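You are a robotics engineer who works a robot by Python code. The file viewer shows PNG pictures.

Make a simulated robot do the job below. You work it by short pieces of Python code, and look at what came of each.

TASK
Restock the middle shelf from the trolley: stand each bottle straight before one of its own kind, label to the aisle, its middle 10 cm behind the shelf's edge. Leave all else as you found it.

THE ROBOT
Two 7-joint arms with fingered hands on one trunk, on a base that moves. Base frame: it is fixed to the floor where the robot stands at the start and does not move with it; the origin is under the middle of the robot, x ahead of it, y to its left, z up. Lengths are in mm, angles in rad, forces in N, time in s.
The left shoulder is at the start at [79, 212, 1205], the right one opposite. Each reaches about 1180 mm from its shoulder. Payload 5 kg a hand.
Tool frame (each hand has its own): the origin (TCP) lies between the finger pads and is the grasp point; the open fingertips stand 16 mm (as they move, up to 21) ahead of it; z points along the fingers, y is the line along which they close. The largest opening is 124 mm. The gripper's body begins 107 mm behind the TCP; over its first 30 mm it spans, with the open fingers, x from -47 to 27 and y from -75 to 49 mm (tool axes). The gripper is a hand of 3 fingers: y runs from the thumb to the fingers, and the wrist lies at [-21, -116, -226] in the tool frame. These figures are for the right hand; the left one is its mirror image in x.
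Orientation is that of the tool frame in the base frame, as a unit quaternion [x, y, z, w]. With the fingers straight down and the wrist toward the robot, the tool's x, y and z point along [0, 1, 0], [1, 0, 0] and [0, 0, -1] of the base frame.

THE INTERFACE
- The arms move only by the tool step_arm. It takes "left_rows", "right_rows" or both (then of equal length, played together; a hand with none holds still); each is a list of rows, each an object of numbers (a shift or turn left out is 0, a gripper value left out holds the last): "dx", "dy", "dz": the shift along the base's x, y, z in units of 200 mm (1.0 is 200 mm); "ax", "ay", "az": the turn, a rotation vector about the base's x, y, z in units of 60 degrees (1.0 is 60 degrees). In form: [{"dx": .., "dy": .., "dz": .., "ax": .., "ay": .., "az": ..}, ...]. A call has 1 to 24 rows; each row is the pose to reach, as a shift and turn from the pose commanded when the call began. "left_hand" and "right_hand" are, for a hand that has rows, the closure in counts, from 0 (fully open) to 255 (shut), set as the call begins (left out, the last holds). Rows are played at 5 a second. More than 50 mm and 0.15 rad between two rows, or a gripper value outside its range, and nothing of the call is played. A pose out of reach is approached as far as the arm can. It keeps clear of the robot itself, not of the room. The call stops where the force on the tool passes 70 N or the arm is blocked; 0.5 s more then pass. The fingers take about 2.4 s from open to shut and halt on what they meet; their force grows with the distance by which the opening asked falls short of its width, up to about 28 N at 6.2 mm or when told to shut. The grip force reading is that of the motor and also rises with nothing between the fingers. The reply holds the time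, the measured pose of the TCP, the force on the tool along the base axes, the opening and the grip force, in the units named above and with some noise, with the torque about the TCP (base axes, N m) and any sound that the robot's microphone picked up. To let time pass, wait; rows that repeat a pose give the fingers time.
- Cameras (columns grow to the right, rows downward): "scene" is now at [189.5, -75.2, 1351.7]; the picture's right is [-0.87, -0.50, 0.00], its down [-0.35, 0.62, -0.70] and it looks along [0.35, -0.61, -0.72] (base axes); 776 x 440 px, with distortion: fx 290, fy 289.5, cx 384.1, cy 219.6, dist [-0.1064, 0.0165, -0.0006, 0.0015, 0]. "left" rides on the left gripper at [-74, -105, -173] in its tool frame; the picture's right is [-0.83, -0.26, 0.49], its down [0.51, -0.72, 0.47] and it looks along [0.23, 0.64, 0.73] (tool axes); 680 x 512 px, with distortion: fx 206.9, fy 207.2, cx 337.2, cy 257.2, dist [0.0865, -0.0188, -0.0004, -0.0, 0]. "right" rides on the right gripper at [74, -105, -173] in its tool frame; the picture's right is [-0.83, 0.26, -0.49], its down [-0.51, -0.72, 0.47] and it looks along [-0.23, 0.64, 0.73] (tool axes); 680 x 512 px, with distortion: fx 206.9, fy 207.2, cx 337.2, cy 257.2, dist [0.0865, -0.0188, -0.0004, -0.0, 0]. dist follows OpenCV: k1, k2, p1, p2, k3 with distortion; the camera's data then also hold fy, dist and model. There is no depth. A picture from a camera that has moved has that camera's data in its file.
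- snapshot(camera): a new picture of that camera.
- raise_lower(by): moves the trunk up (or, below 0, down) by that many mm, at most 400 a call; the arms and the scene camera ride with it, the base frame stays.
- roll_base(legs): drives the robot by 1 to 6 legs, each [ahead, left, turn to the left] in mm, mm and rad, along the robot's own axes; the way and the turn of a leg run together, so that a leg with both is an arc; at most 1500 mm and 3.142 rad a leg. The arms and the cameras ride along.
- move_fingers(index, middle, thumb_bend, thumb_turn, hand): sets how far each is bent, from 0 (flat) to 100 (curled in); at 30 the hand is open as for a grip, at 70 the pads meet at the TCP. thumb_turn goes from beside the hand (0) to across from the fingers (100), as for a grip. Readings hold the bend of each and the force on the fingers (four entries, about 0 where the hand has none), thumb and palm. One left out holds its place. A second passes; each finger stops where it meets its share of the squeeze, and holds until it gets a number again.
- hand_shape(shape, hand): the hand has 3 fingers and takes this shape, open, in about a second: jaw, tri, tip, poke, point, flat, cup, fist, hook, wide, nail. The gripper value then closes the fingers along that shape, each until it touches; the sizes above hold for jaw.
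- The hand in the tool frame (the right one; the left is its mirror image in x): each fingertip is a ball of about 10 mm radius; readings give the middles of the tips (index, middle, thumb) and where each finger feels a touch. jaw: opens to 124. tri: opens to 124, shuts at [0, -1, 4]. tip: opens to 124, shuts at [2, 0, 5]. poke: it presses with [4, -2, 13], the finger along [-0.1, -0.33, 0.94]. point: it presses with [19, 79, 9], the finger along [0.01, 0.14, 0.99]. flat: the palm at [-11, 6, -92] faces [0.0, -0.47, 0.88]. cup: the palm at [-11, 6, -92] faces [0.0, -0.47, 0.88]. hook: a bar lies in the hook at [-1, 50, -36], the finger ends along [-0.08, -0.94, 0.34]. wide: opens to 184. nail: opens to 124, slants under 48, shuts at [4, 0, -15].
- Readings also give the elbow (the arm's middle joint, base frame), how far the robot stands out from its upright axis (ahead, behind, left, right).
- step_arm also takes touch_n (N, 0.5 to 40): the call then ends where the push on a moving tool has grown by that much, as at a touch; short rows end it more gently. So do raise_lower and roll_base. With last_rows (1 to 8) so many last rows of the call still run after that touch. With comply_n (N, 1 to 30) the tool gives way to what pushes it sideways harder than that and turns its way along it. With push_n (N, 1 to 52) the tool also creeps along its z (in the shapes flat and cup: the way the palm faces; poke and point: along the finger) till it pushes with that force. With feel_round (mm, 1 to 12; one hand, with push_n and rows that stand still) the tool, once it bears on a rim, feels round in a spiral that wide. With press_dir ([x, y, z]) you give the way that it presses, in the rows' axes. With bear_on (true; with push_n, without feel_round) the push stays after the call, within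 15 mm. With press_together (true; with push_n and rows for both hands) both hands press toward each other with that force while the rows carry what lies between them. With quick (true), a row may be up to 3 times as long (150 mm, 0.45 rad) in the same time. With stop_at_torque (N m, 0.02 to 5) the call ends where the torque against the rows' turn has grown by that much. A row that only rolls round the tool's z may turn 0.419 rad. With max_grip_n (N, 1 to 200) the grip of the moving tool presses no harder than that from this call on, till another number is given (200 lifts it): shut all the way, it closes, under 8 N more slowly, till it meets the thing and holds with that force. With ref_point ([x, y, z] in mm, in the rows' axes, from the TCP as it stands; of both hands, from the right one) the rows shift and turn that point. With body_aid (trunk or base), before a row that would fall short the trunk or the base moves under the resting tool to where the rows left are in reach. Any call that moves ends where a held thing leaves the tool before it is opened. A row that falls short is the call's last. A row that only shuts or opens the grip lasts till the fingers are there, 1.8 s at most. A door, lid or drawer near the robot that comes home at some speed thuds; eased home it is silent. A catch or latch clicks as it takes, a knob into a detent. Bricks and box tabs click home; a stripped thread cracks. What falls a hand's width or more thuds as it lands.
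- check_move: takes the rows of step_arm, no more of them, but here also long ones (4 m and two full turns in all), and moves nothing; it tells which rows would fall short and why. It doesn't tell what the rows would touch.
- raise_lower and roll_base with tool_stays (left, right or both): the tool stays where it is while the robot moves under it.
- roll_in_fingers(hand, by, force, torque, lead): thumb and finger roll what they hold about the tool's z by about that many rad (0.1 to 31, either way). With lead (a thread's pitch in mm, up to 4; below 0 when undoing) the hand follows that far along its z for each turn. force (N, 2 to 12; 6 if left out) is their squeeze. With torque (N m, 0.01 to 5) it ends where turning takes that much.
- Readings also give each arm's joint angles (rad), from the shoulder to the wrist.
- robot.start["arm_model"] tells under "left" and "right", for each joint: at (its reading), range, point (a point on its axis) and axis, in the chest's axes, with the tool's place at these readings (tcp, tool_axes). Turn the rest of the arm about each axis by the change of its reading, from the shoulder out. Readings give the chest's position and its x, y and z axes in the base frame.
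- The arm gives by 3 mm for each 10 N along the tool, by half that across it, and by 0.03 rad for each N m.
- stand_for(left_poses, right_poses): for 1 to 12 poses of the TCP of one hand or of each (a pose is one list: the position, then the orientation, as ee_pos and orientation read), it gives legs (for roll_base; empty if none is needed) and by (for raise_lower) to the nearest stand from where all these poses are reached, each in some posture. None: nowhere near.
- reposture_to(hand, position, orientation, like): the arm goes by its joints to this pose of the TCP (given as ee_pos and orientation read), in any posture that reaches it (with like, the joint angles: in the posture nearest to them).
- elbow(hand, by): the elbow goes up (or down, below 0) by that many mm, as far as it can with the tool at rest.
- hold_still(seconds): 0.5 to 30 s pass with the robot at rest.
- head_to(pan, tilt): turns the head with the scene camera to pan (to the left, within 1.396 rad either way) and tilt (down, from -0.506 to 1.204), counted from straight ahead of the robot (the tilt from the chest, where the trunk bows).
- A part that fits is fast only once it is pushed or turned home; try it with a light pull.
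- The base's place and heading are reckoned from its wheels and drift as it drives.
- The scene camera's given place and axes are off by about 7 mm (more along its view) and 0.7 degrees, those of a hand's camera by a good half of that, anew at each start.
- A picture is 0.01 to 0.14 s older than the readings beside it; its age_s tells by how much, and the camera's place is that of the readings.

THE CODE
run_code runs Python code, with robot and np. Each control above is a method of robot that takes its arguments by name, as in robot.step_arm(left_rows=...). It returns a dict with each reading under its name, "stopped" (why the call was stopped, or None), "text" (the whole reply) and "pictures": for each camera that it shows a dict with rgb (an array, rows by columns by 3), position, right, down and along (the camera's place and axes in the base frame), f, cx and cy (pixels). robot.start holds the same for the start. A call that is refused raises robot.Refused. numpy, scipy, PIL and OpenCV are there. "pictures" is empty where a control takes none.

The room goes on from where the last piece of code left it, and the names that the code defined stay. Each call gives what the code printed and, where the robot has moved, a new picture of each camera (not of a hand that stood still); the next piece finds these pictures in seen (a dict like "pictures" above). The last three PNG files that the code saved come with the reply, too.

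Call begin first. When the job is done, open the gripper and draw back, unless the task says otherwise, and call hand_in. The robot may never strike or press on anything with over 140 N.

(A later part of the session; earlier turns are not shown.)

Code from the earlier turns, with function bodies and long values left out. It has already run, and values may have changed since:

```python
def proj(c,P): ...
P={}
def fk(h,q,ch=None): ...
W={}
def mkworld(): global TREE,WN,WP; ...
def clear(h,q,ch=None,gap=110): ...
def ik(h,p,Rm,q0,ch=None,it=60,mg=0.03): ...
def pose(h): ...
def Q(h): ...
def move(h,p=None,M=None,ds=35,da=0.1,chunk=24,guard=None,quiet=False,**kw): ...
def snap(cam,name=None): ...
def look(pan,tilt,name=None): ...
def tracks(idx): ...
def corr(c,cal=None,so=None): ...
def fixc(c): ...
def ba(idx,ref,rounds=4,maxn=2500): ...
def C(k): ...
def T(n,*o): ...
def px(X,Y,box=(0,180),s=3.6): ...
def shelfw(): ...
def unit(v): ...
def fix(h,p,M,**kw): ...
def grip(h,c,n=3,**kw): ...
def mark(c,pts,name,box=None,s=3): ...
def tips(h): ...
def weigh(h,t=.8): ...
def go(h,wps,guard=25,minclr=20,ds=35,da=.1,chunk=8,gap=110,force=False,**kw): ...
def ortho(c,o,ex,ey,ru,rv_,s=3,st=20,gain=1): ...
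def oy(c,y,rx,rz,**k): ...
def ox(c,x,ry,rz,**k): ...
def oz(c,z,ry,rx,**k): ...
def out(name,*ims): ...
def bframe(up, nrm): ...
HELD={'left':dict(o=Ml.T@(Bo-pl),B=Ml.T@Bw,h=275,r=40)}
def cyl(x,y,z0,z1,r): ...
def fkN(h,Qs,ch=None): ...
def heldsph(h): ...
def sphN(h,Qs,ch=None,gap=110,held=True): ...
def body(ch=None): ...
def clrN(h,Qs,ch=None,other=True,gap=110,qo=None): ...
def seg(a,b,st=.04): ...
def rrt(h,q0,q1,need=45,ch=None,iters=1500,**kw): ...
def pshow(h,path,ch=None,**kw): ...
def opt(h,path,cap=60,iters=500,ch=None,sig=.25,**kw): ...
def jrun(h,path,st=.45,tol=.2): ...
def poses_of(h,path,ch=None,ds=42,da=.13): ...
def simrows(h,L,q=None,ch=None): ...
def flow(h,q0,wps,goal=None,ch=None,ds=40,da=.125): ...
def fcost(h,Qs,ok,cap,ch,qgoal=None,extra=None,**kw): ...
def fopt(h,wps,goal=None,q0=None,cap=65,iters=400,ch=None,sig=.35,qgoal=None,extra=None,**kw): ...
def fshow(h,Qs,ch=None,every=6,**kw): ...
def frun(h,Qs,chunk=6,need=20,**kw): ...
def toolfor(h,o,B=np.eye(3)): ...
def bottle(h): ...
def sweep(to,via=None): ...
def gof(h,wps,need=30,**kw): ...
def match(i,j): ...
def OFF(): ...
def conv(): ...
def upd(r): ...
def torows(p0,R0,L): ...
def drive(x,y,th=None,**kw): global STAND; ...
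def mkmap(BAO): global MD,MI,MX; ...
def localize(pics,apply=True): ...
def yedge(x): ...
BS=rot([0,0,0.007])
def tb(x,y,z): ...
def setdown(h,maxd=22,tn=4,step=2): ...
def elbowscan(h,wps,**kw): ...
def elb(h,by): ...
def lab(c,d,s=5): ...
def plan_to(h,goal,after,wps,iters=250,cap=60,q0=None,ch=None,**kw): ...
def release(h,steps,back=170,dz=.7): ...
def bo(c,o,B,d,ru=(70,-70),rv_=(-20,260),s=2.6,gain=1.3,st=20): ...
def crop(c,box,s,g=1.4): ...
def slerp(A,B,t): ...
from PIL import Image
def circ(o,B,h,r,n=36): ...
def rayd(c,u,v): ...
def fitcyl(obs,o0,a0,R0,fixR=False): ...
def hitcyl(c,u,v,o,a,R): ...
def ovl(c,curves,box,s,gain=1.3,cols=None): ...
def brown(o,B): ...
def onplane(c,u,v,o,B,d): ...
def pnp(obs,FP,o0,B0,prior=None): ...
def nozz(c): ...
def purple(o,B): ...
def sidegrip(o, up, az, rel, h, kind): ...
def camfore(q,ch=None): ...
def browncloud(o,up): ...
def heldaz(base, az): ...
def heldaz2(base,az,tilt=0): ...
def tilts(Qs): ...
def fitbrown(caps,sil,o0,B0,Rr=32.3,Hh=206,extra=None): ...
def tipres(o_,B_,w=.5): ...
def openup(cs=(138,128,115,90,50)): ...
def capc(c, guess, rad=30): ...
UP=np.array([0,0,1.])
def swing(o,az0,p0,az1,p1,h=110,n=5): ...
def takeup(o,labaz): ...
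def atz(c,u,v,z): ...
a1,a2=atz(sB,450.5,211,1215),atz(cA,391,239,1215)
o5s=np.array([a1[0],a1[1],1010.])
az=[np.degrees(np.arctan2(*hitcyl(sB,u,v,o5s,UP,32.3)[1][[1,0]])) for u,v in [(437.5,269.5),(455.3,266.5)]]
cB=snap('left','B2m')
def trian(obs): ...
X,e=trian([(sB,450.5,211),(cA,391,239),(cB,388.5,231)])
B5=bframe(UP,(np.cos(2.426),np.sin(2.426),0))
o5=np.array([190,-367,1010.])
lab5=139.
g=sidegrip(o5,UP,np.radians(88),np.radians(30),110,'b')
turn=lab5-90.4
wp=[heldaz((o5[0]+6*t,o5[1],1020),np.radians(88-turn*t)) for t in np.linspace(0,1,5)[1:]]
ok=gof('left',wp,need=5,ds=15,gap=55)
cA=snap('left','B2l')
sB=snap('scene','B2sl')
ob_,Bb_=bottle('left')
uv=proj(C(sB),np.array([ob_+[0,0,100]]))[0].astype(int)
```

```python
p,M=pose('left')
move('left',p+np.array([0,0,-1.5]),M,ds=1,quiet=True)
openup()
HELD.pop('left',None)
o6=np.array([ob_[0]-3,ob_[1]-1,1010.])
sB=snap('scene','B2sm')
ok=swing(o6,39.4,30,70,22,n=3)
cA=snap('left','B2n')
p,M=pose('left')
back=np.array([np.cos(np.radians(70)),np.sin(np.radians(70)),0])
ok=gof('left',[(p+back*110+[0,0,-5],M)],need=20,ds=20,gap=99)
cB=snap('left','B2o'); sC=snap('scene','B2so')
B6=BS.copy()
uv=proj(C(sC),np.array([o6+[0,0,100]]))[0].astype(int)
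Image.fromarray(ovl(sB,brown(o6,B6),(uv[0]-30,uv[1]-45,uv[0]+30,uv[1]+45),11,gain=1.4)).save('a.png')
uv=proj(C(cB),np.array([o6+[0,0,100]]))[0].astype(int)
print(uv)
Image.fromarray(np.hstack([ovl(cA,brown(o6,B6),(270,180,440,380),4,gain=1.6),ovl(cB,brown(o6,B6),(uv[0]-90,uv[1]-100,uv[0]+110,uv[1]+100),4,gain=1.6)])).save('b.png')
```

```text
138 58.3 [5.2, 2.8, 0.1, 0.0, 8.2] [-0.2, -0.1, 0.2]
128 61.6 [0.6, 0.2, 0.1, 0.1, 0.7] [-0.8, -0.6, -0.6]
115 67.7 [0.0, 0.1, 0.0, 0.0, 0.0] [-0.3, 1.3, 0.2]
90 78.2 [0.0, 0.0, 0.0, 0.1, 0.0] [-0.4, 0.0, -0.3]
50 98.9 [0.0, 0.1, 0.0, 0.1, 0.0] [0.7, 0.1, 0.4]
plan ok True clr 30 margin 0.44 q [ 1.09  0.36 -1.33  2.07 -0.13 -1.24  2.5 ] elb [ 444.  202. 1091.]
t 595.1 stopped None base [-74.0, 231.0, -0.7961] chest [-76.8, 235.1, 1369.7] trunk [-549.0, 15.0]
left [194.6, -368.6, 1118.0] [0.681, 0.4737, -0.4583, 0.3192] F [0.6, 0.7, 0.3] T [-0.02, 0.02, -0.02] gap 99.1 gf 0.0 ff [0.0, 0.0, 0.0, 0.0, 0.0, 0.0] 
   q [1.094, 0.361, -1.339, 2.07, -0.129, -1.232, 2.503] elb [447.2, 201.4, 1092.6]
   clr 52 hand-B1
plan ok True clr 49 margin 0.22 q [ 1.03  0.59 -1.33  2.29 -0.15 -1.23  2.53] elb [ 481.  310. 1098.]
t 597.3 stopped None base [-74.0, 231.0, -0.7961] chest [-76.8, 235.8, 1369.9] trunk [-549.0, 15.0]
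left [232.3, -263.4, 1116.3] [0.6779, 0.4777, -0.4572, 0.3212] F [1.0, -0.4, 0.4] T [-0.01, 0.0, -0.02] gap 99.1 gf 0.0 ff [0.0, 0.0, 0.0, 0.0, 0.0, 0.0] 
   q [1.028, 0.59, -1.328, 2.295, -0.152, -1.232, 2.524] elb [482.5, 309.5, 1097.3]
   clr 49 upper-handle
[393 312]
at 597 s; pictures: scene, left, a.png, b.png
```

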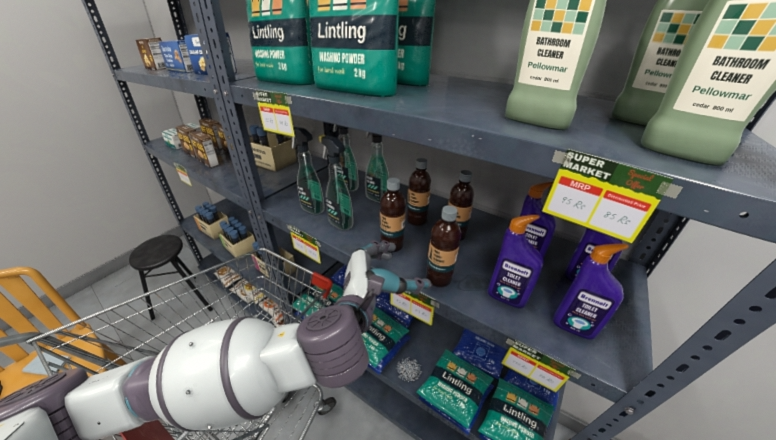

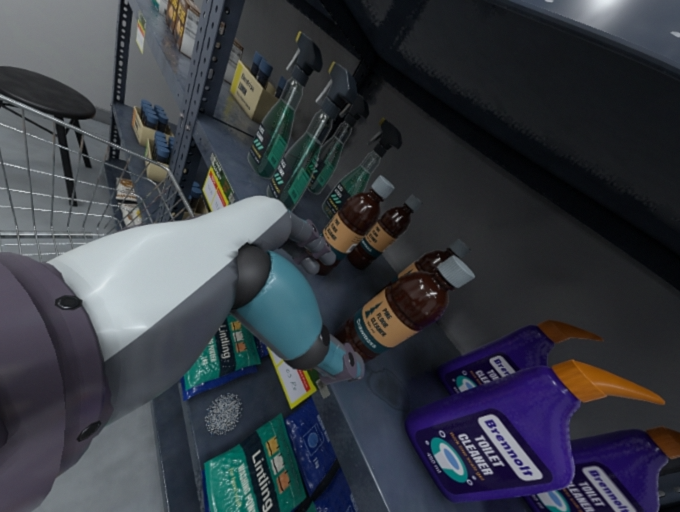

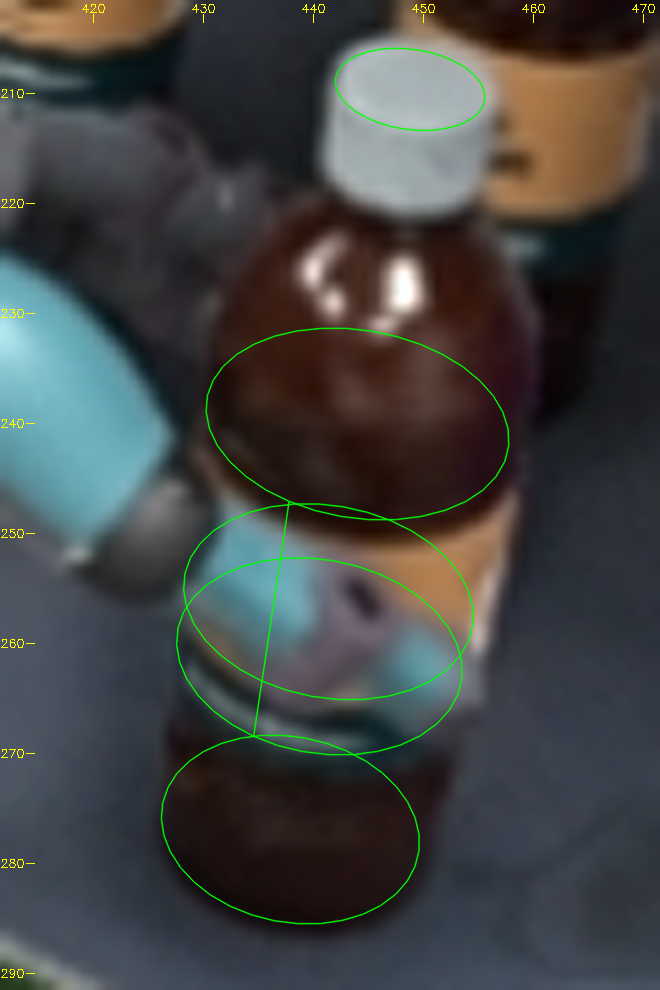

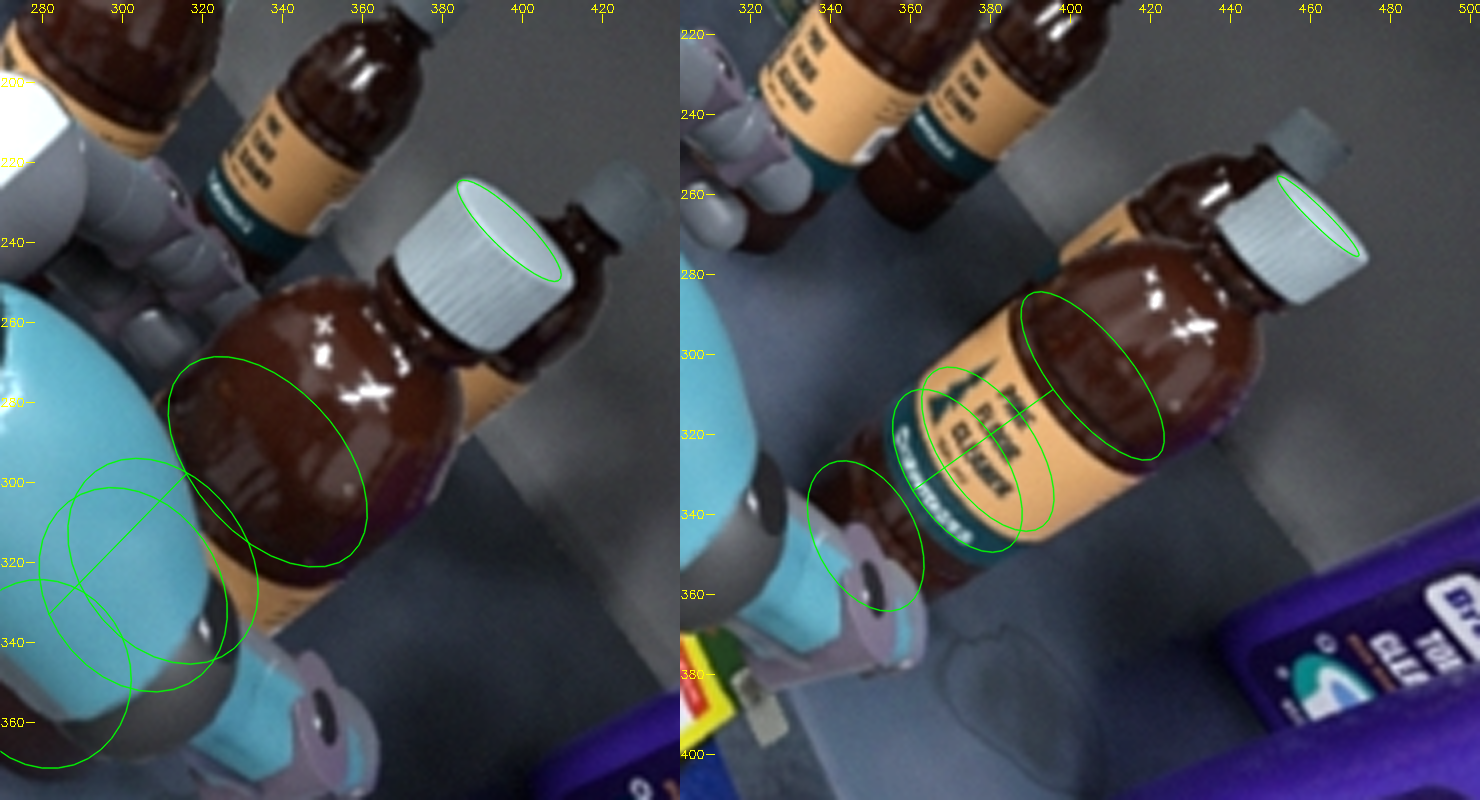

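```python
elb('left',110)
X,e=trian([(sB,449,209.5),(cA,397.5,237),(cB,462.5,265.5)]);print('B2',X,e)
o6=np.array([X[0],X[1]+1,1010.])
az=[np.degrees(np.arctan2(*hitcyl(cB,u,v,o6,UP,32.3)[1][[1,0]])) for u,v in [(357.5,318.5),(374.5,346.5)]];print(az,np.mean(az))
sC=snap('scene','B2sp')
Image.fromarray(ovl(sC,[],(370,145,490,295),7,gain=1.5)).save('a.png')
Image.fromarray(ovl(P['shB'],[],(520,175,670,305),7,gain=1.5)).save('b.png')
Image.fromarray(ovl(P['B2f'],[],(210,110,380,220),6,gain=1.8)).save('c.png')
```

```text
elbow [528.6, 274.3, 1199.3] [1.337, 0.611, -1.642, 2.295, -0.14, -1.272, 2.813] None clr 81 hand-mid
B2 [ 194.003 -368.058 1213.341] [np.float64(0.0), np.float64(0.0), np.float64(0.0)]
[np.float64(53.588373954617424), np.float64(130.50169176693737)] 92.0450328607774
at 599 s; pictures: scene, a.png, b.png, c.png
```

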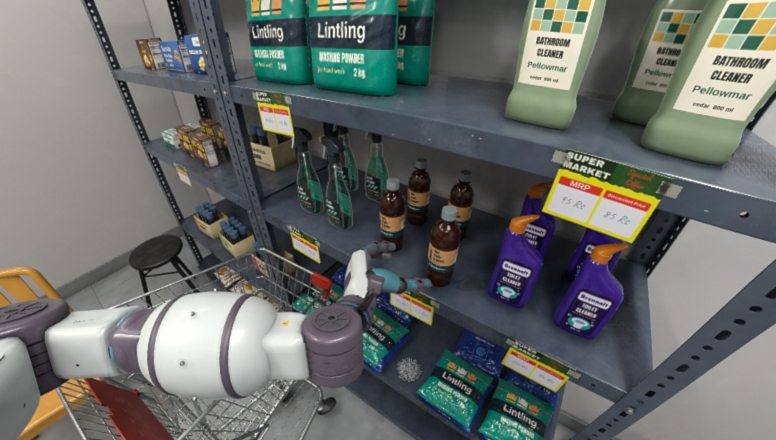

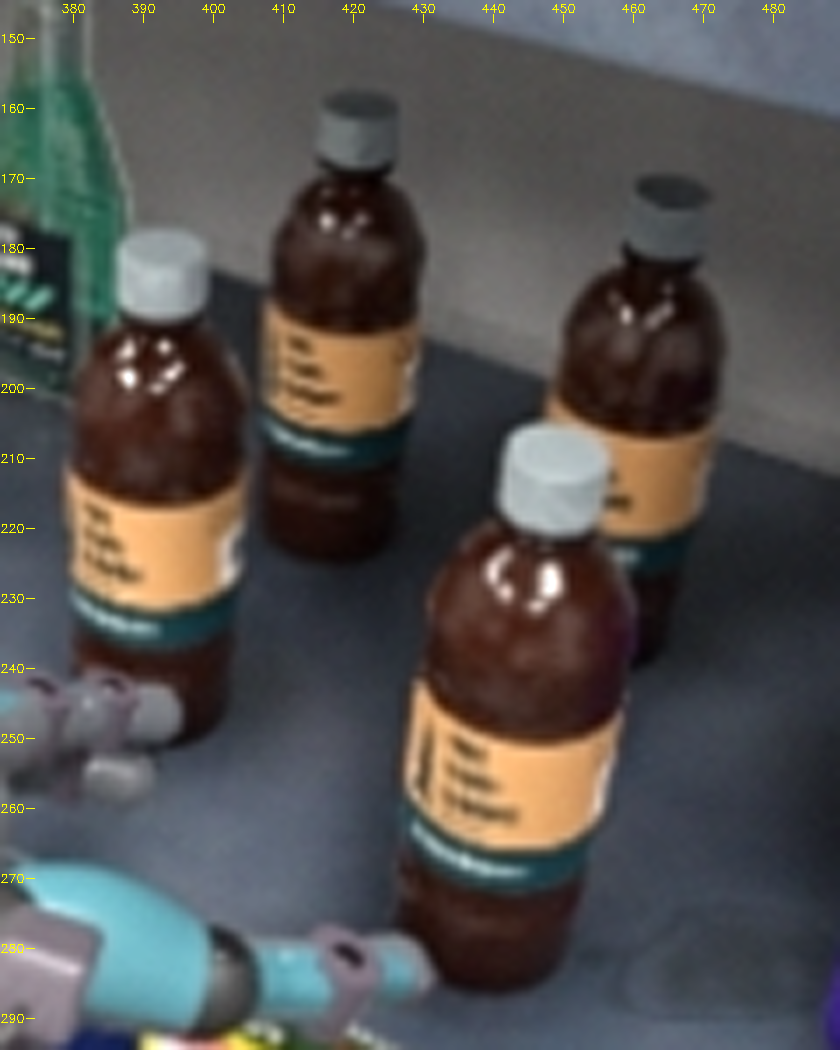

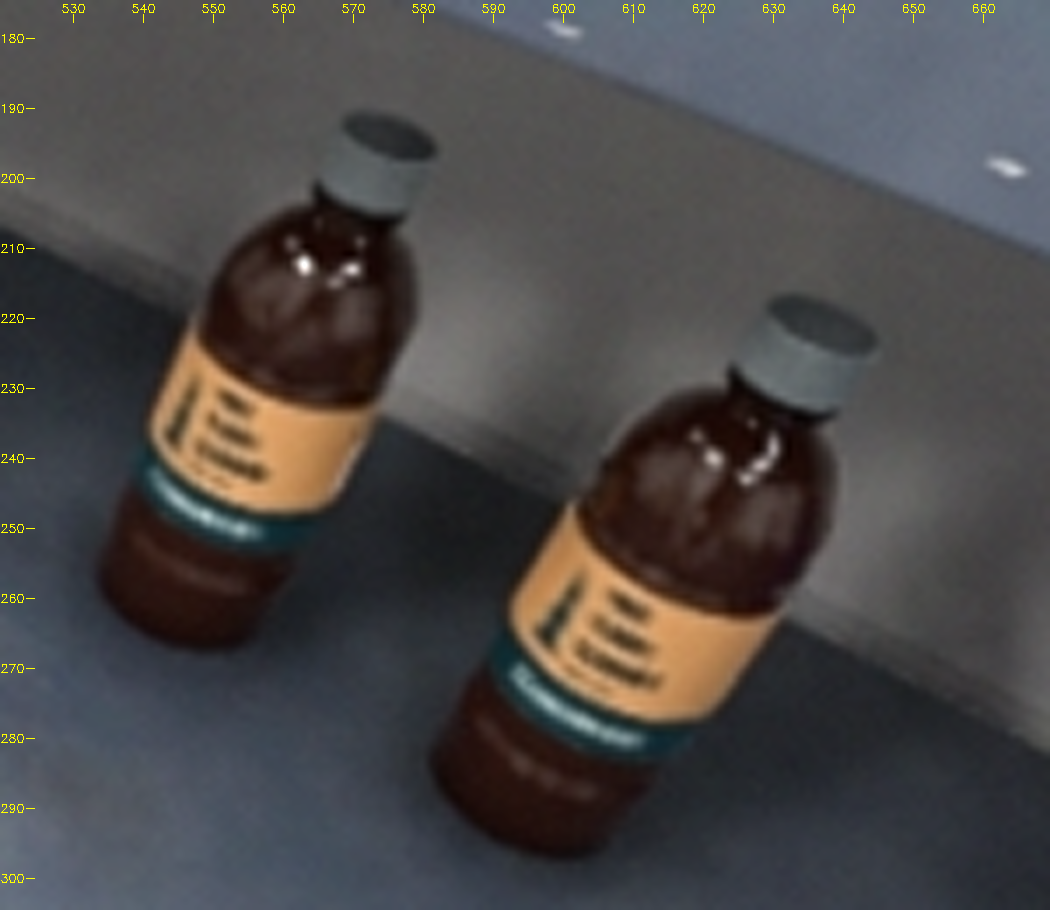

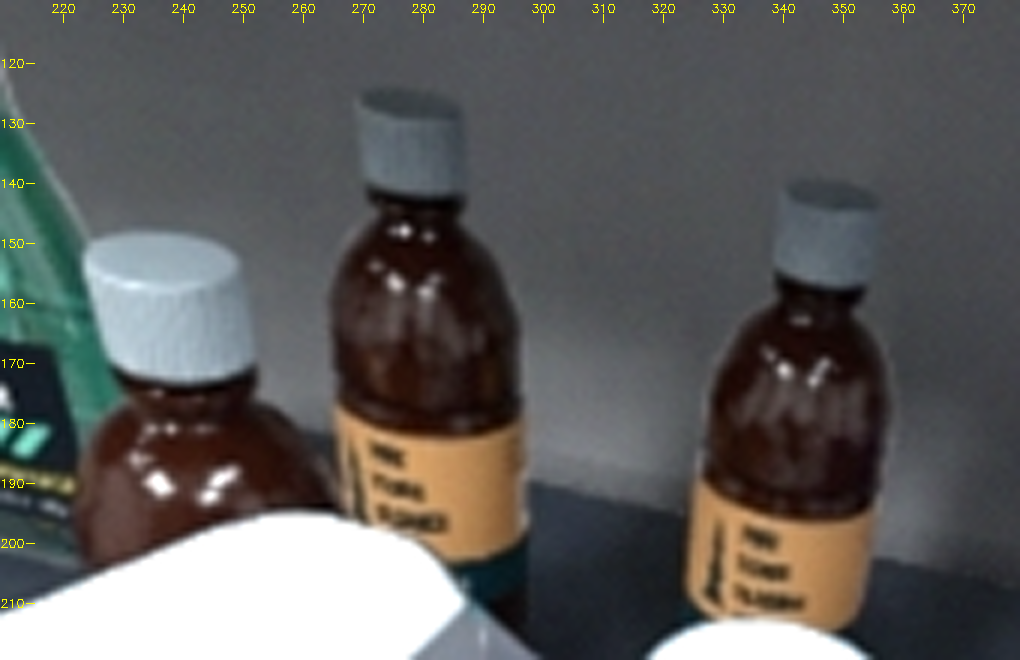

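```python
c_=P['B2f'];s_=P['shB']
print('back363',trian([(sC,421,160),(s_,575,194),(c_,278,126.5)]))
print('back234',trian([(sC,465.7,172),(s_,637,221),(c_,348,142)]))
print('B1',trian([(sC,392.7,180.3),(c_,236.7,152.8),(P['B1s4'],547.7,221)]))
W['B1']=browncloud(np.array([361,-402,1010.]),UP);mkworld()
q=Q('left')
for b,az,pit in [(o6,70,22),(o6,84,20),((234,-404,1010),82.5,20),((234,-300,1010),82.5,20)]:
    p_,M_=sidegrip(np.array(b,float),UP,np.radians(az),np.radians(pit),110,'b')
    q,okk=ik('left',p_,M_,q)
    print(az,pit,q.round(2),okk,clear('left',q,gap=90),np.array(fk('left',q)[2])[3].round())
```

```text
back363 (array([ 363.596, -551.153, 1214.184]), [np.float64(0.8), np.float64(1.0), np.float64(0.7)])
back234 (array([ 233.748, -554.989, 1213.199]), [np.float64(0.6), np.float64(0.6), np.float64(0.8)])
B1 (array([ 360.557, -406.091, 1212.609]), [np.float64(0.7), np.float64(0.4), np.float64(0.3)])
70 22 [ 1.37  0.39 -1.61  2.07 -0.08 -1.27  2.79] True (np.float64(60.404367844990276), 'hand-B1') [ 490.  172. 1195.]
84 20 [ 1.31  0.27 -1.6   2.05 -0.17 -1.58  2.86] True (np.float64(60.16661473117735), 'hand-P1') [ 453.  134. 1163.]
82.5 20 [ 1.34  0.3  -1.57  1.95 -0.13 -1.43  2.85] True (np.float64(18.35314910100171), 'hand-B1') [ 464.  139. 1178.]
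82.5 20 [ 1.3   0.45 -1.61  2.2  -0.19 -1.53  2.86] True (np.float64(71.37873142664584), 'hand-B1') [ 495.  208. 1171.]
at 599 s; pictures: none, as the robot has not moved
```

```python
o6=np.array([194,-368,1010.])
g=sidegrip(o6,UP,np.radians(85),np.radians(18),110,'b')
bk=np.array([np.cos(np.radians(85)),np.sin(np.radians(85)),0])
ok=gof('left',[(g[0]+bk*90,g[1]),g],need=20,ds=15,gap=99)
if ok:
    fix('left',*g)
    takeup(o6,np.radians(92))
    gF=tb(233,yedge(234)-100,1020)
    ok=gof('left',[gF],need=5,ds=12,gap=55)
    fix('left',*gF)
cA=snap('left','B2q'); sB=snap('scene','B2sq')
ob_,Bb_=bottle('left');print(ob_)
uv=proj(C(sB),np.array([ob_+[0,0,130]]))[0].astype(int)
Image.fromarray(ovl(sB,brown(ob_,Bb_),(uv[0]-30,uv[1]-40,uv[0]+30,uv[1]+40),10,gain=1.3)).save('a.png')
Image.fromarray(ovl(cA,brown(ob_,Bb_),(240,190,440,390),4,gain=1.6)).save('b.png')
```

```text
plan ok True clr 55 margin 0.13 q [ 1.28  0.27 -1.59  2.04 -0.22 -1.58  2.87] elb [ 446.  135. 1151.]
t 601.9 stopped None base [-74.0, 231.0, -0.7961] chest [-75.1, 236.4, 1369.0] trunk [-549.0, 15.0]
left [194.4, -367.3, 1121.4] [0.5955, 0.5461, -0.4348, 0.3977] F [-0.6, -0.3, 0.1] T [0.03, 0.0, 0.02] gap 99.1 gf 0.1 ff [0.0, 0.0, 0.0, 0.0, 0.1, 0.0] 
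   q [1.018, 0.236, -1.342, 2.039, -0.367, -1.506, 2.609] elb [392.2, 170.6, 1053.9]
   clr 51 hand-P1
55.0 [[-7.9, 38.8, 5.0], [15.5, 39.8, 4.9], [-1.3, -38.2, 3.6]] [0.4, -0.2, 0.4]
left F [0.4, -0.1, -4.5] T [-0.04, -0.01, -0.02] gap 54.4 ff [16.2, 10.5, 0.1, 0.0, 26.7, 0.0] [193.1, -367.7, 1127.8]
plan ok True clr 6 margin 0.40 q [ 1.07  0.26 -1.3   1.95 -0.29 -1.38  2.61] elb [ 411.  166. 1076.]
t 609.6 stopped None base [-74.0, 231.0, -0.7961] chest [-76.1, 235.2, 1370.0] trunk [-549.0, 15.0]
left [232.5, -404.9, 1129.5] [0.602, 0.5396, -0.4392, 0.392] F [0.6, 0.1, -4.4] T [0.0, 0.0, -0.04] gap 54.3 gf 27.6 ff [17.4, 9.5, 0.0, 0.1, 26.9, 0.1] 
   q [1.065, 0.251, -1.299, 1.953, -0.29, -1.393, 2.602] elb [411.3, 163.0, 1076.5]
   clr 10 hand-B1
[ 233.349 -403.436 1019.8  ]
at 610 s; pictures: scene, left, a.png, b.png
```

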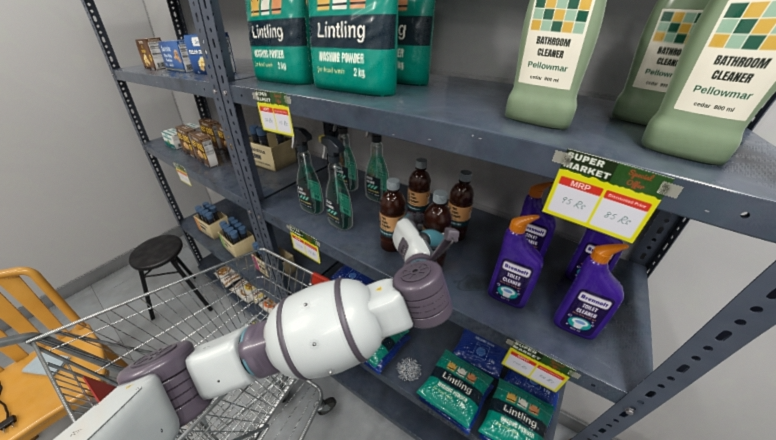

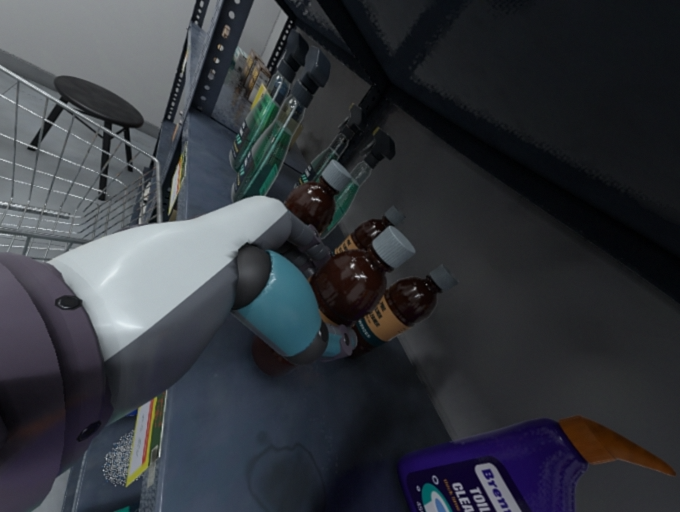

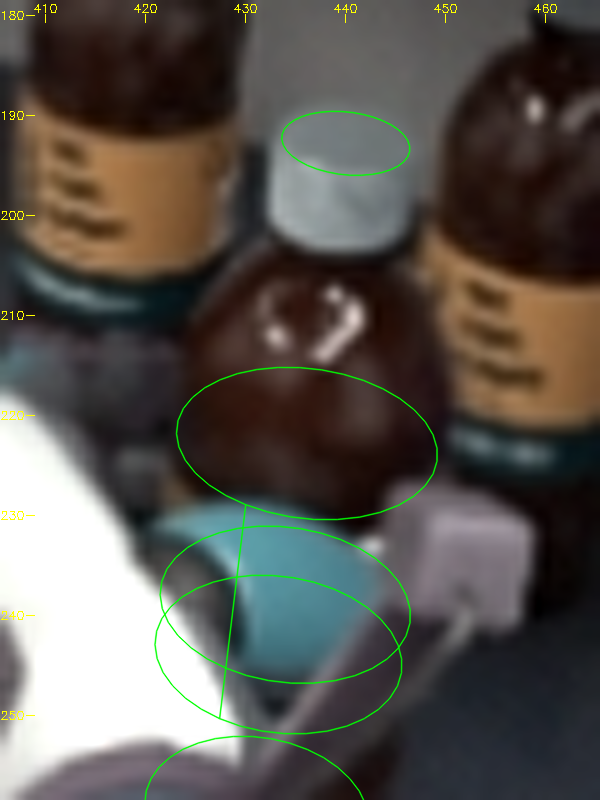

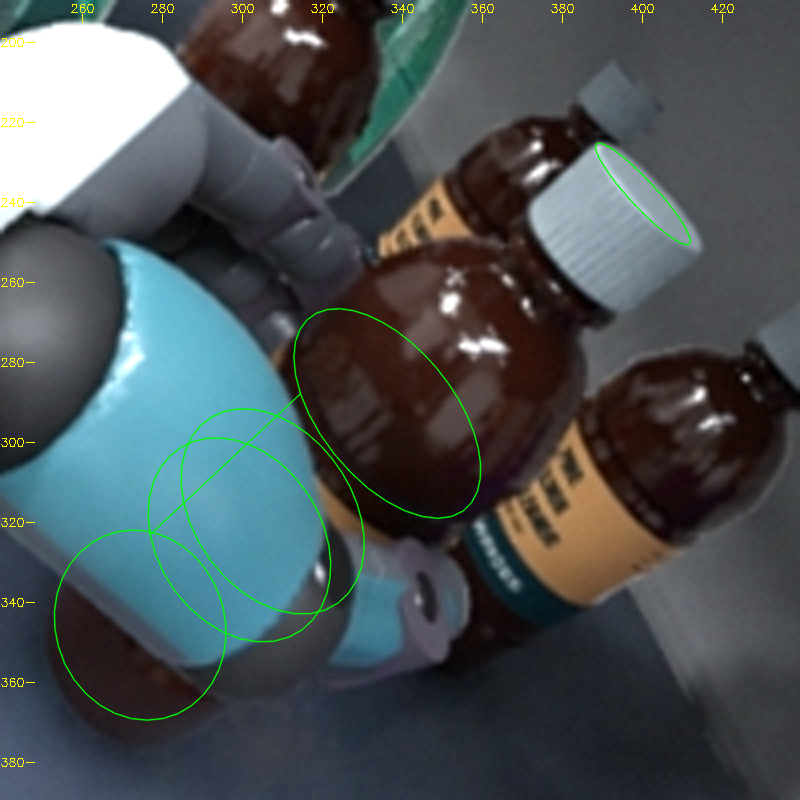

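```python
r=setdown('left',tn=3.5); w=weigh('left',.5)
p,M=pose('left')
if w['left_mean force'][2]<-2.0: move('left',p+np.array([0,0,-1.0]),M,ds=1,quiet=True)
ob_,Bb_=bottle('left');print(ob_)
openup((138,128,115,85))
HELD.pop('left',None)
p,M=pose('left')
bk=unit(-M[:,2]*[1,1,0])
ok=gof('left',[(p+bk*70,M)],need=8,ds=10,gap=81)
elb('left',110)
ok=gof('left',[(p+bk*160+[0,0,10],M)],need=25,ds=20,gap=81)
W['B2']=browncloud(np.array([234,-404,1010.]),UP);mkworld()
cA=snap('left','F1'); sB=snap('scene','Fs1')
```

```text
stopped: stopped in row 7 (left hand): the force on the tool changed by as much as was asked; the commanded pose now lies on the row's line, as far along as the tool got
left F [-0.2, 0.6, -3.7] T [0.03, 0.0, 0.0] gap 54.2 ff [16.7, 9.9, 0.1, 0.0, 27.3, 0.0] [231.1, -402.3, 1121.2]
base [ 231.6 -402.  1011.7] tilt [ 0.002 -0.     0.005]
left F [-0.8, -0.6, -2.8] T [0.0, 0.04, 0.0] gap 54.2 ff [16.7, 10.1, 0.0, 0.0, 27.4, 0.1] [230.9, -404.4, 1121.4]
[ 231.35 -404.45 1011.8 ]
138 58.3 [8.2, 4.4, 0.0, 0.1, 13.7] [-1.3, 1.2, 0.6]
128 61.6 [0.3, 0.1, 0.1, 0.0, 1.2] [-0.2, 0.8, 0.6]
115 67.5 [0.0, 0.0, 0.0, 0.0, 0.0] [-0.3, -0.1, 0.1]
85 81.1 [0.0, 0.0, 0.0, 0.1, 0.1] [-0.2, 0.3, -0.2]
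plan ok True clr 26 margin 0.39 q [ 1.01  0.38 -1.31  2.12 -0.32 -1.42  2.61] elb [ 432.  226. 1064.]
t 619.8 stopped None base [-74.0, 231.0, -0.7961] chest [-76.6, 235.6, 1370.0] trunk [-549.0, 15.0]
left [242.0, -332.8, 1116.6] [0.6037, 0.5384, -0.44, 0.3899] F [0.5, -0.9, 0.2] T [0.02, -0.03, -0.01] gap 81.1 gf 0.1 ff [0.0, 0.0, 0.1, 0.0, 0.0, 0.0] 
   q [1.0, 0.379, -1.304, 2.119, -0.319, -1.412, 2.602] elb [433.0, 227.0, 1059.6]
   clr 35 hand-B1
elbow [488.9, 190.1, 1168.1] [1.309, 0.412, -1.611, 2.119, -0.215, -1.494, 2.906] None clr 35 hand-B1
plan ok True clr 47 margin 0.10 q [ 1.29  0.56 -1.64  2.33 -0.25 -1.56  2.9 ] elb [ 514.  257. 1176.]
t 622.5 stopped None base [-74.0, 230.9, -0.7961] chest [-76.5, 235.2, 1370.0] trunk [-549.0, 15.0]
left [253.5, -244.2, 1128.1] [0.6047, 0.5374, -0.44, 0.3898] F [-1.4, 0.6, 0.0] T [-0.01, 0.04, 0.0] gap 81.2 gf 0.1 ff [0.0, 0.0, 0.0, 0.0, 0.0, 0.1] 
   q [0.993, 0.546, -1.347, 2.328, -0.323, -1.475, 2.644] elb [465.7, 297.7, 1080.2]
   clr 54 upper-handle
at 623 s; pictures: scene, left
```

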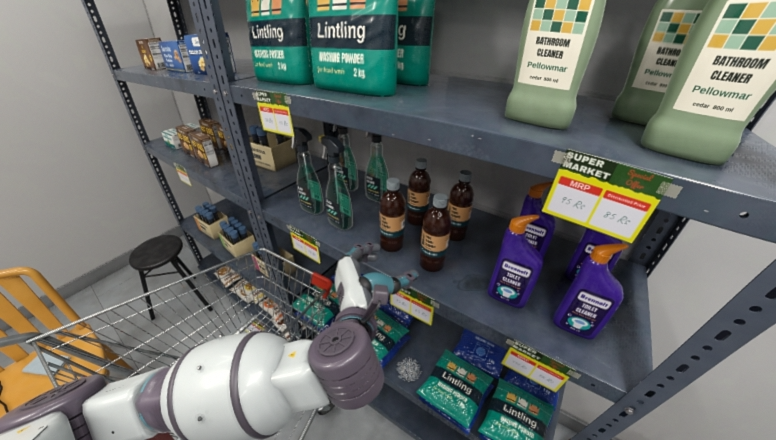

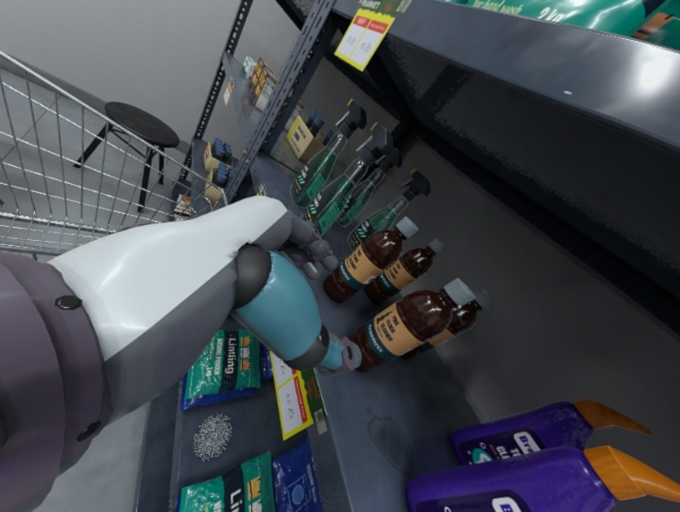

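```python
p,M=pose('left')
g=sidegrip(np.array([265,-235,1040.]),UP,np.radians(60),np.radians(30),110,'b')
ok=gof('left',[g],need=30,ds=15,gap=81)
elb('left',120)
f2=snap('left','F2'); look(-0.15,0.62); fs2=snap('scene','Fs2')
g=sidegrip(np.array([470,-215,1060.]),UP,np.radians(55),np.radians(25),110,'b')
ok=gof('left',[g],need=30,ds=25,gap=81)
f3=snap('left','F3')
g=sidegrip(np.array([620,-205,1060.]),UP,np.radians(62),np.radians(20),110,'b')
ok=gof('left',[g],need=30,ds=25,gap=81)
f4=snap('left','F4')
Image.fromarray(np.vstack([oy(f3,-385,(780,160),(990,1310),s=1.6,gain=1.6),oy(f4,-385,(780,160),(990,1310),s=1.6,gain=1.6)])).save('a.png')
```

```text
plan ok True clr 48 margin 0.16 q [ 1.23  0.76 -1.34  2.34  0.22 -1.06  2.36] elb [ 534.  351. 1190.]
t 624.1 stopped None base [-74.0, 231.0, -0.7961] chest [-76.2, 235.4, 1369.9] trunk [-549.0, 15.0]
left [266.3, -234.3, 1148.8] [0.7493, 0.4336, -0.4331, 0.2507] F [0.7, 0.4, 0.2] T [0.01, 0.02, -0.01] gap 81.2 gf 0.0 ff [0.0, 0.0, 0.1, 0.0, 0.0, 0.0] 
   q [1.215, 0.761, -1.325, 2.337, 0.216, -1.061, 2.349] elb [531.3, 351.4, 1183.0]
   clr 80 upper-handle
elbow [560.3, 330.7, 1301.7] [1.585, 0.773, -1.724, 2.337, 0.143, -1.009, 2.679] None clr 92 hand-B1
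plan ok True clr 97 margin 0.18 q [ 1.71  1.04 -1.79  2.03  0.3  -0.32  2.52] elb [ 561.  453. 1347.]
t 630.0 stopped None base [-74.0, 231.0, -0.7961] chest [-75.5, 235.7, 1370.0] trunk [-549.0, 15.0]
left [471.1, -214.3, 1169.1] [0.7482, 0.3887, -0.4763, 0.2494] F [0.4, 0.2, -0.3] T [-0.01, 0.0, 0.01] gap 81.5 gf 0.0 ff [0.0, 0.1, 0.1, 0.0, 0.0, 0.1] 
   q [1.667, 1.045, -1.74, 2.03, 0.342, -0.33, 2.457] elb [561.4, 454.1, 1338.6]
   clr 90 hand-G1
plan ok True clr 99 margin 0.48 q [ 1.62  1.07 -1.69  1.77  0.35 -0.13  2.5 ] elb [ 557.  470. 1328.]
t 632.0 stopped None base [-74.0, 231.0, -0.7961] chest [-75.5, 235.8, 1370.1] trunk [-549.0, 15.0]
left [621.8, -204.3, 1169.7] [0.7016, 0.4209, -0.4925, 0.2967] F [0.0, 0.4, 0.5] T [-0.01, -0.01, 0.0] gap 81.5 gf 0.1 ff [0.0, 0.0, 0.0, 0.0, 0.1, 0.1] 
   q [1.595, 1.073, -1.665, 1.765, 0.394, -0.127, 2.44] elb [557.1, 470.3, 1324.4]
   clr 106 hand-G2
at 632 s; pictures: scene, left, a.png
```

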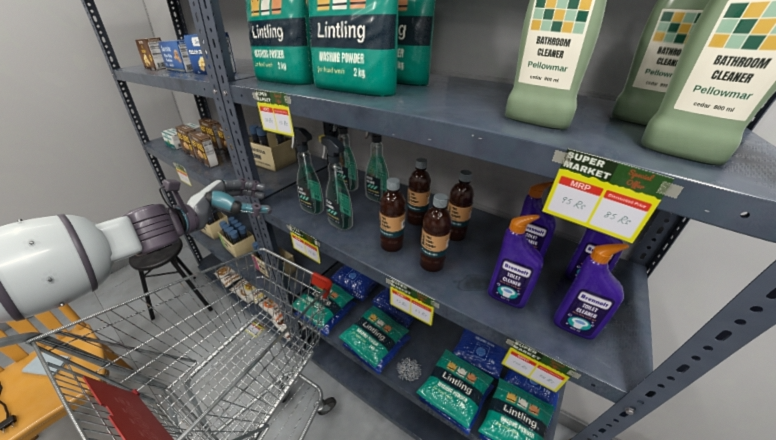

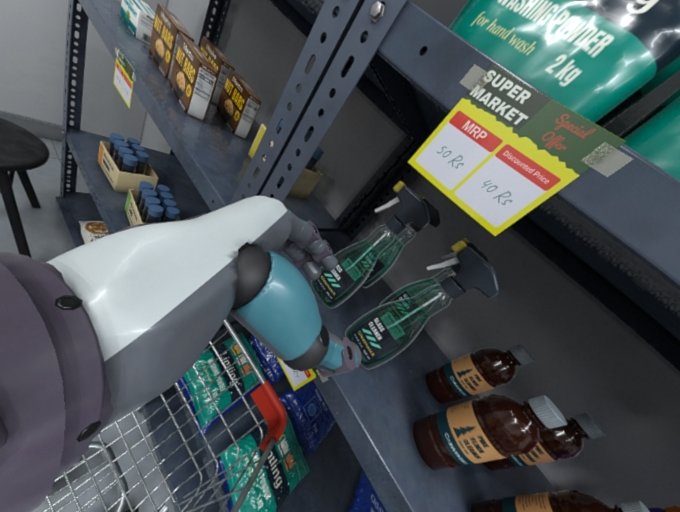

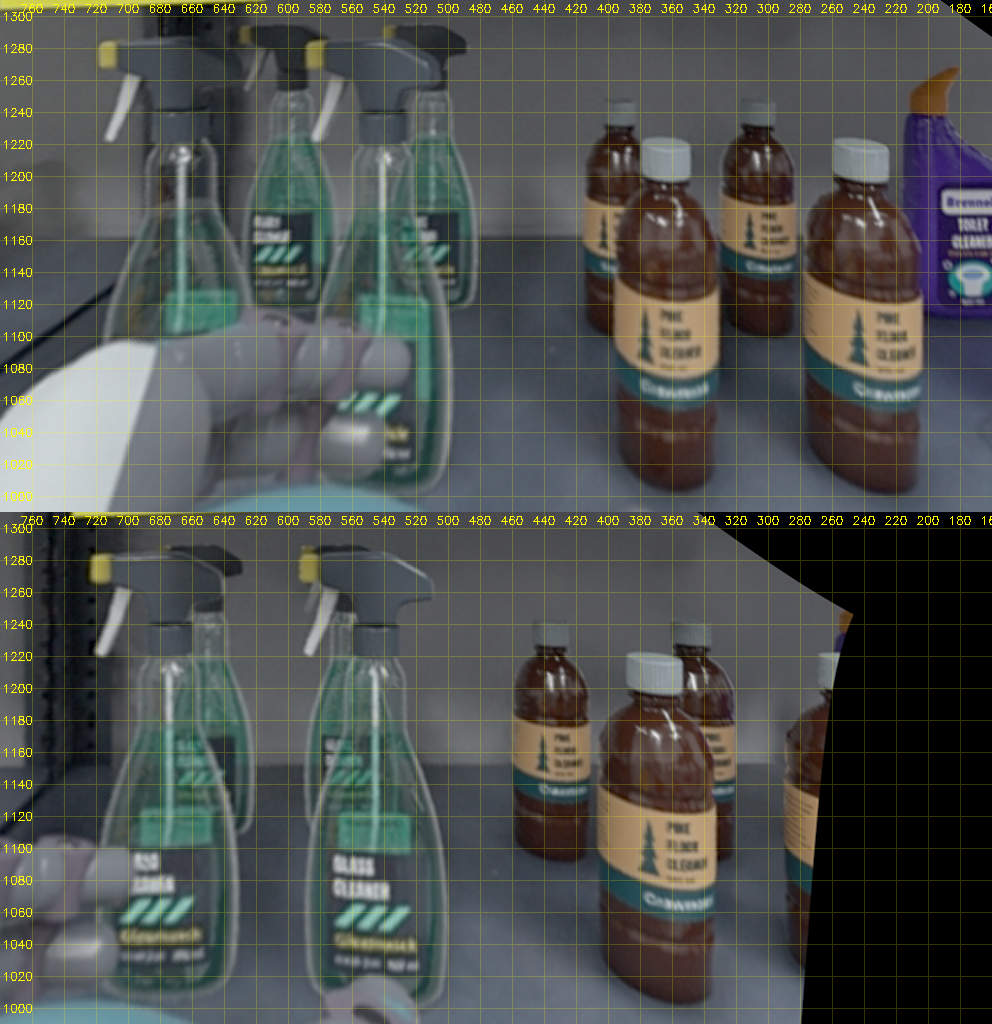

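```python
fs3=snap('scene','Fs3')
def ring(x,y,z,r): return circ(np.array([x,y,z],float),np.eye(3),0,r,24)
necks={'G2':(680,-402),'G1':(545.5,-398),'Gb2':(684,-560),'Gb1':(544,-560)}
cur=[ring(x,y,1235,13) for x,y in necks.values()]+[[(x,yedge(x),1010) for x in np.linspace(-200,780,40)]]
def zoom(c,pts,m,s):
    uv=proj(C(c),np.array(pts,float));x0,y0=np.maximum(uv.min(0)-m,0).astype(int);x1,y1=(uv.max(0)+m).astype(int)
    H_,W_=c['rgb'].shape[:2]
    return ovl(c,cur,(x0,y0,min(x1,W_),min(y1,H_)),s,gain=1.9)
pts=[(x,y,1240) for x,y in necks.values()]
for nm,c,s in [('a',f3,6),('b',f4,7),('c',fs3,10)]:
    Image.fromarray(zoom(c,pts,30 if nm!='c' else 20,s)).save(nm+'.png')
```

```text
at 632 s; pictures: a.png, b.png, c.png
```

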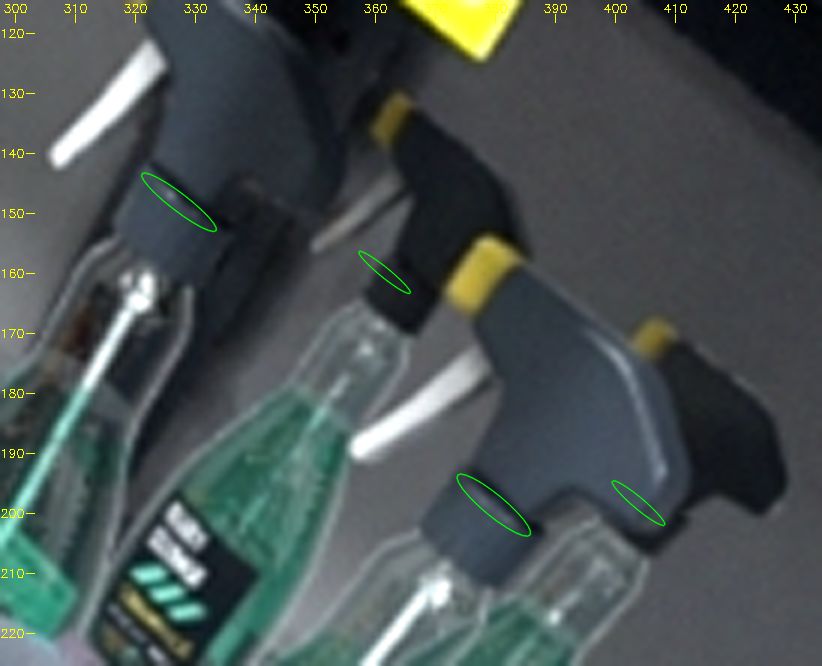

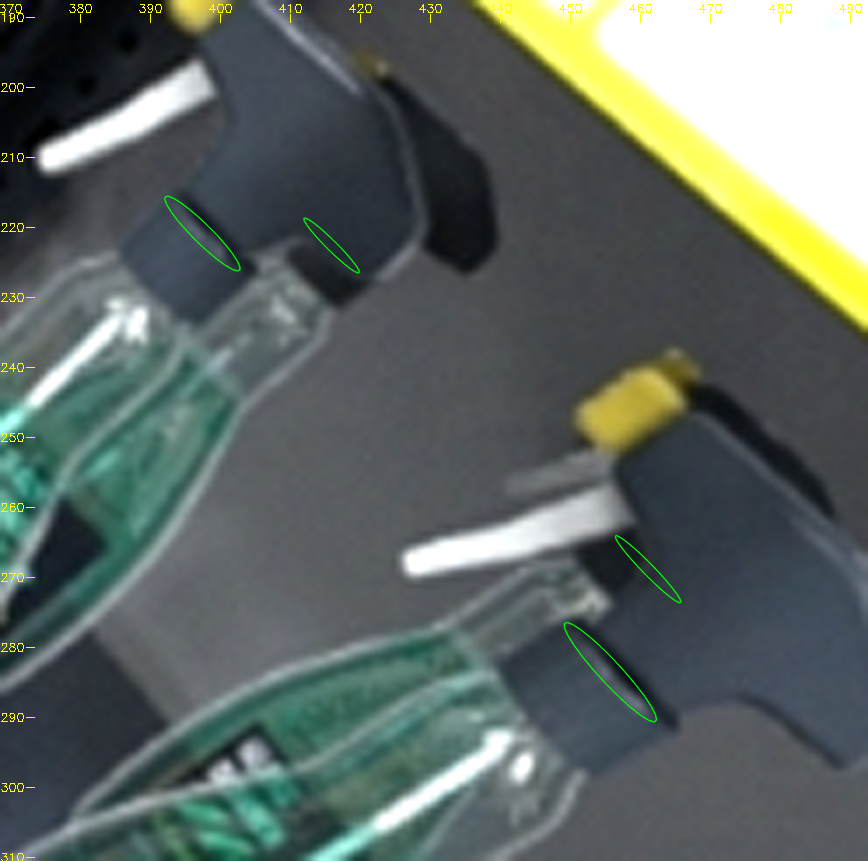

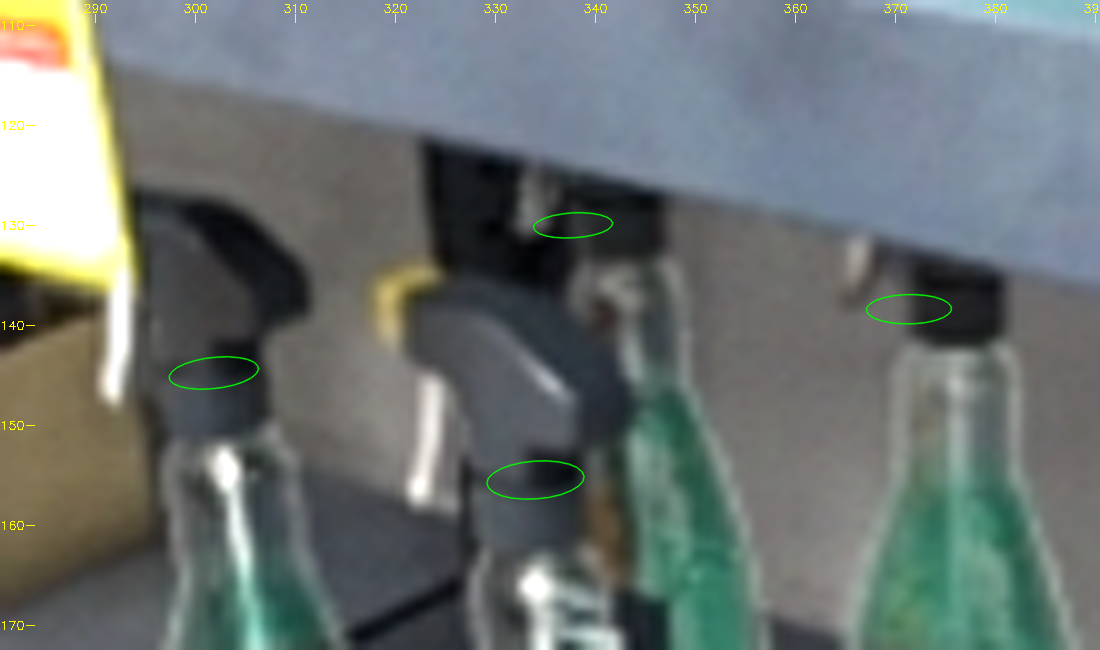

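```python
for k,o_ in dict(Gb2=[(f3,362,167),(f4,413,228),(fs3,343,132.5)],Gb1=[(f3,402,204),(f4,453,272),(fs3,376,141)],G2=[(f3,323,157),(f4,391,229),(fs3,302.5,150)],G1=[(f3,373,208),(f4,446,291),(fs3,333.5,161)]).items():
    X,e=trian(o_);print(k,X.round(1),e,'behind edge',round(yedge(X[0])-X[1],1))
cur=[ring(x,y,1213,15.5) for x,y in [(361,-405),(233,-404),(363.6,-551),(233.7,-555)]]+[ring(x,y,1012,31) for x,y in [(361,-405),(233,-404)]]+[[(x,yedge(x),1010) for x in np.linspace(-230,790,60)]]
for x,y in [(35,-406),(-117.5,-406),(33.5,-566),(-116.5,-566)]: cur+=purple(np.array([x,y,1010.]),BS)
Image.fromarray(ovl(fs3,cur,(270,140,660,410),3,gain=1.4)).save('a.png')
Image.fromarray(ovl(f3,cur,(300,200,680,512),3,gain=1.6)).save('b.png')
Image.fromarray(ovl(P['P1m'],cur,(280,120,620,512),3,gain=1.6)).save('c.png')
```

```text
Gb2 [ 682.7 -582.5 1219.8] [np.float64(0.3), np.float64(1.0), np.float64(0.7)] behind edge 281.3
Gb1 [ 544.6 -585.3 1217.5] [np.float64(2.3), np.float64(2.8), np.float64(1.7)] behind edge 283.1
G2 [ 677.  -398.8 1219.4] [np.float64(0.4), np.float64(1.2), np.float64(1.0)] behind edge 97.5
G1 [ 544.2 -393.3 1218.7] [np.float64(1.5), np.float64(0.9), np.float64(2.2)] behind edge 91.1
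at 632 s; pictures: a.png, b.png, c.png
```

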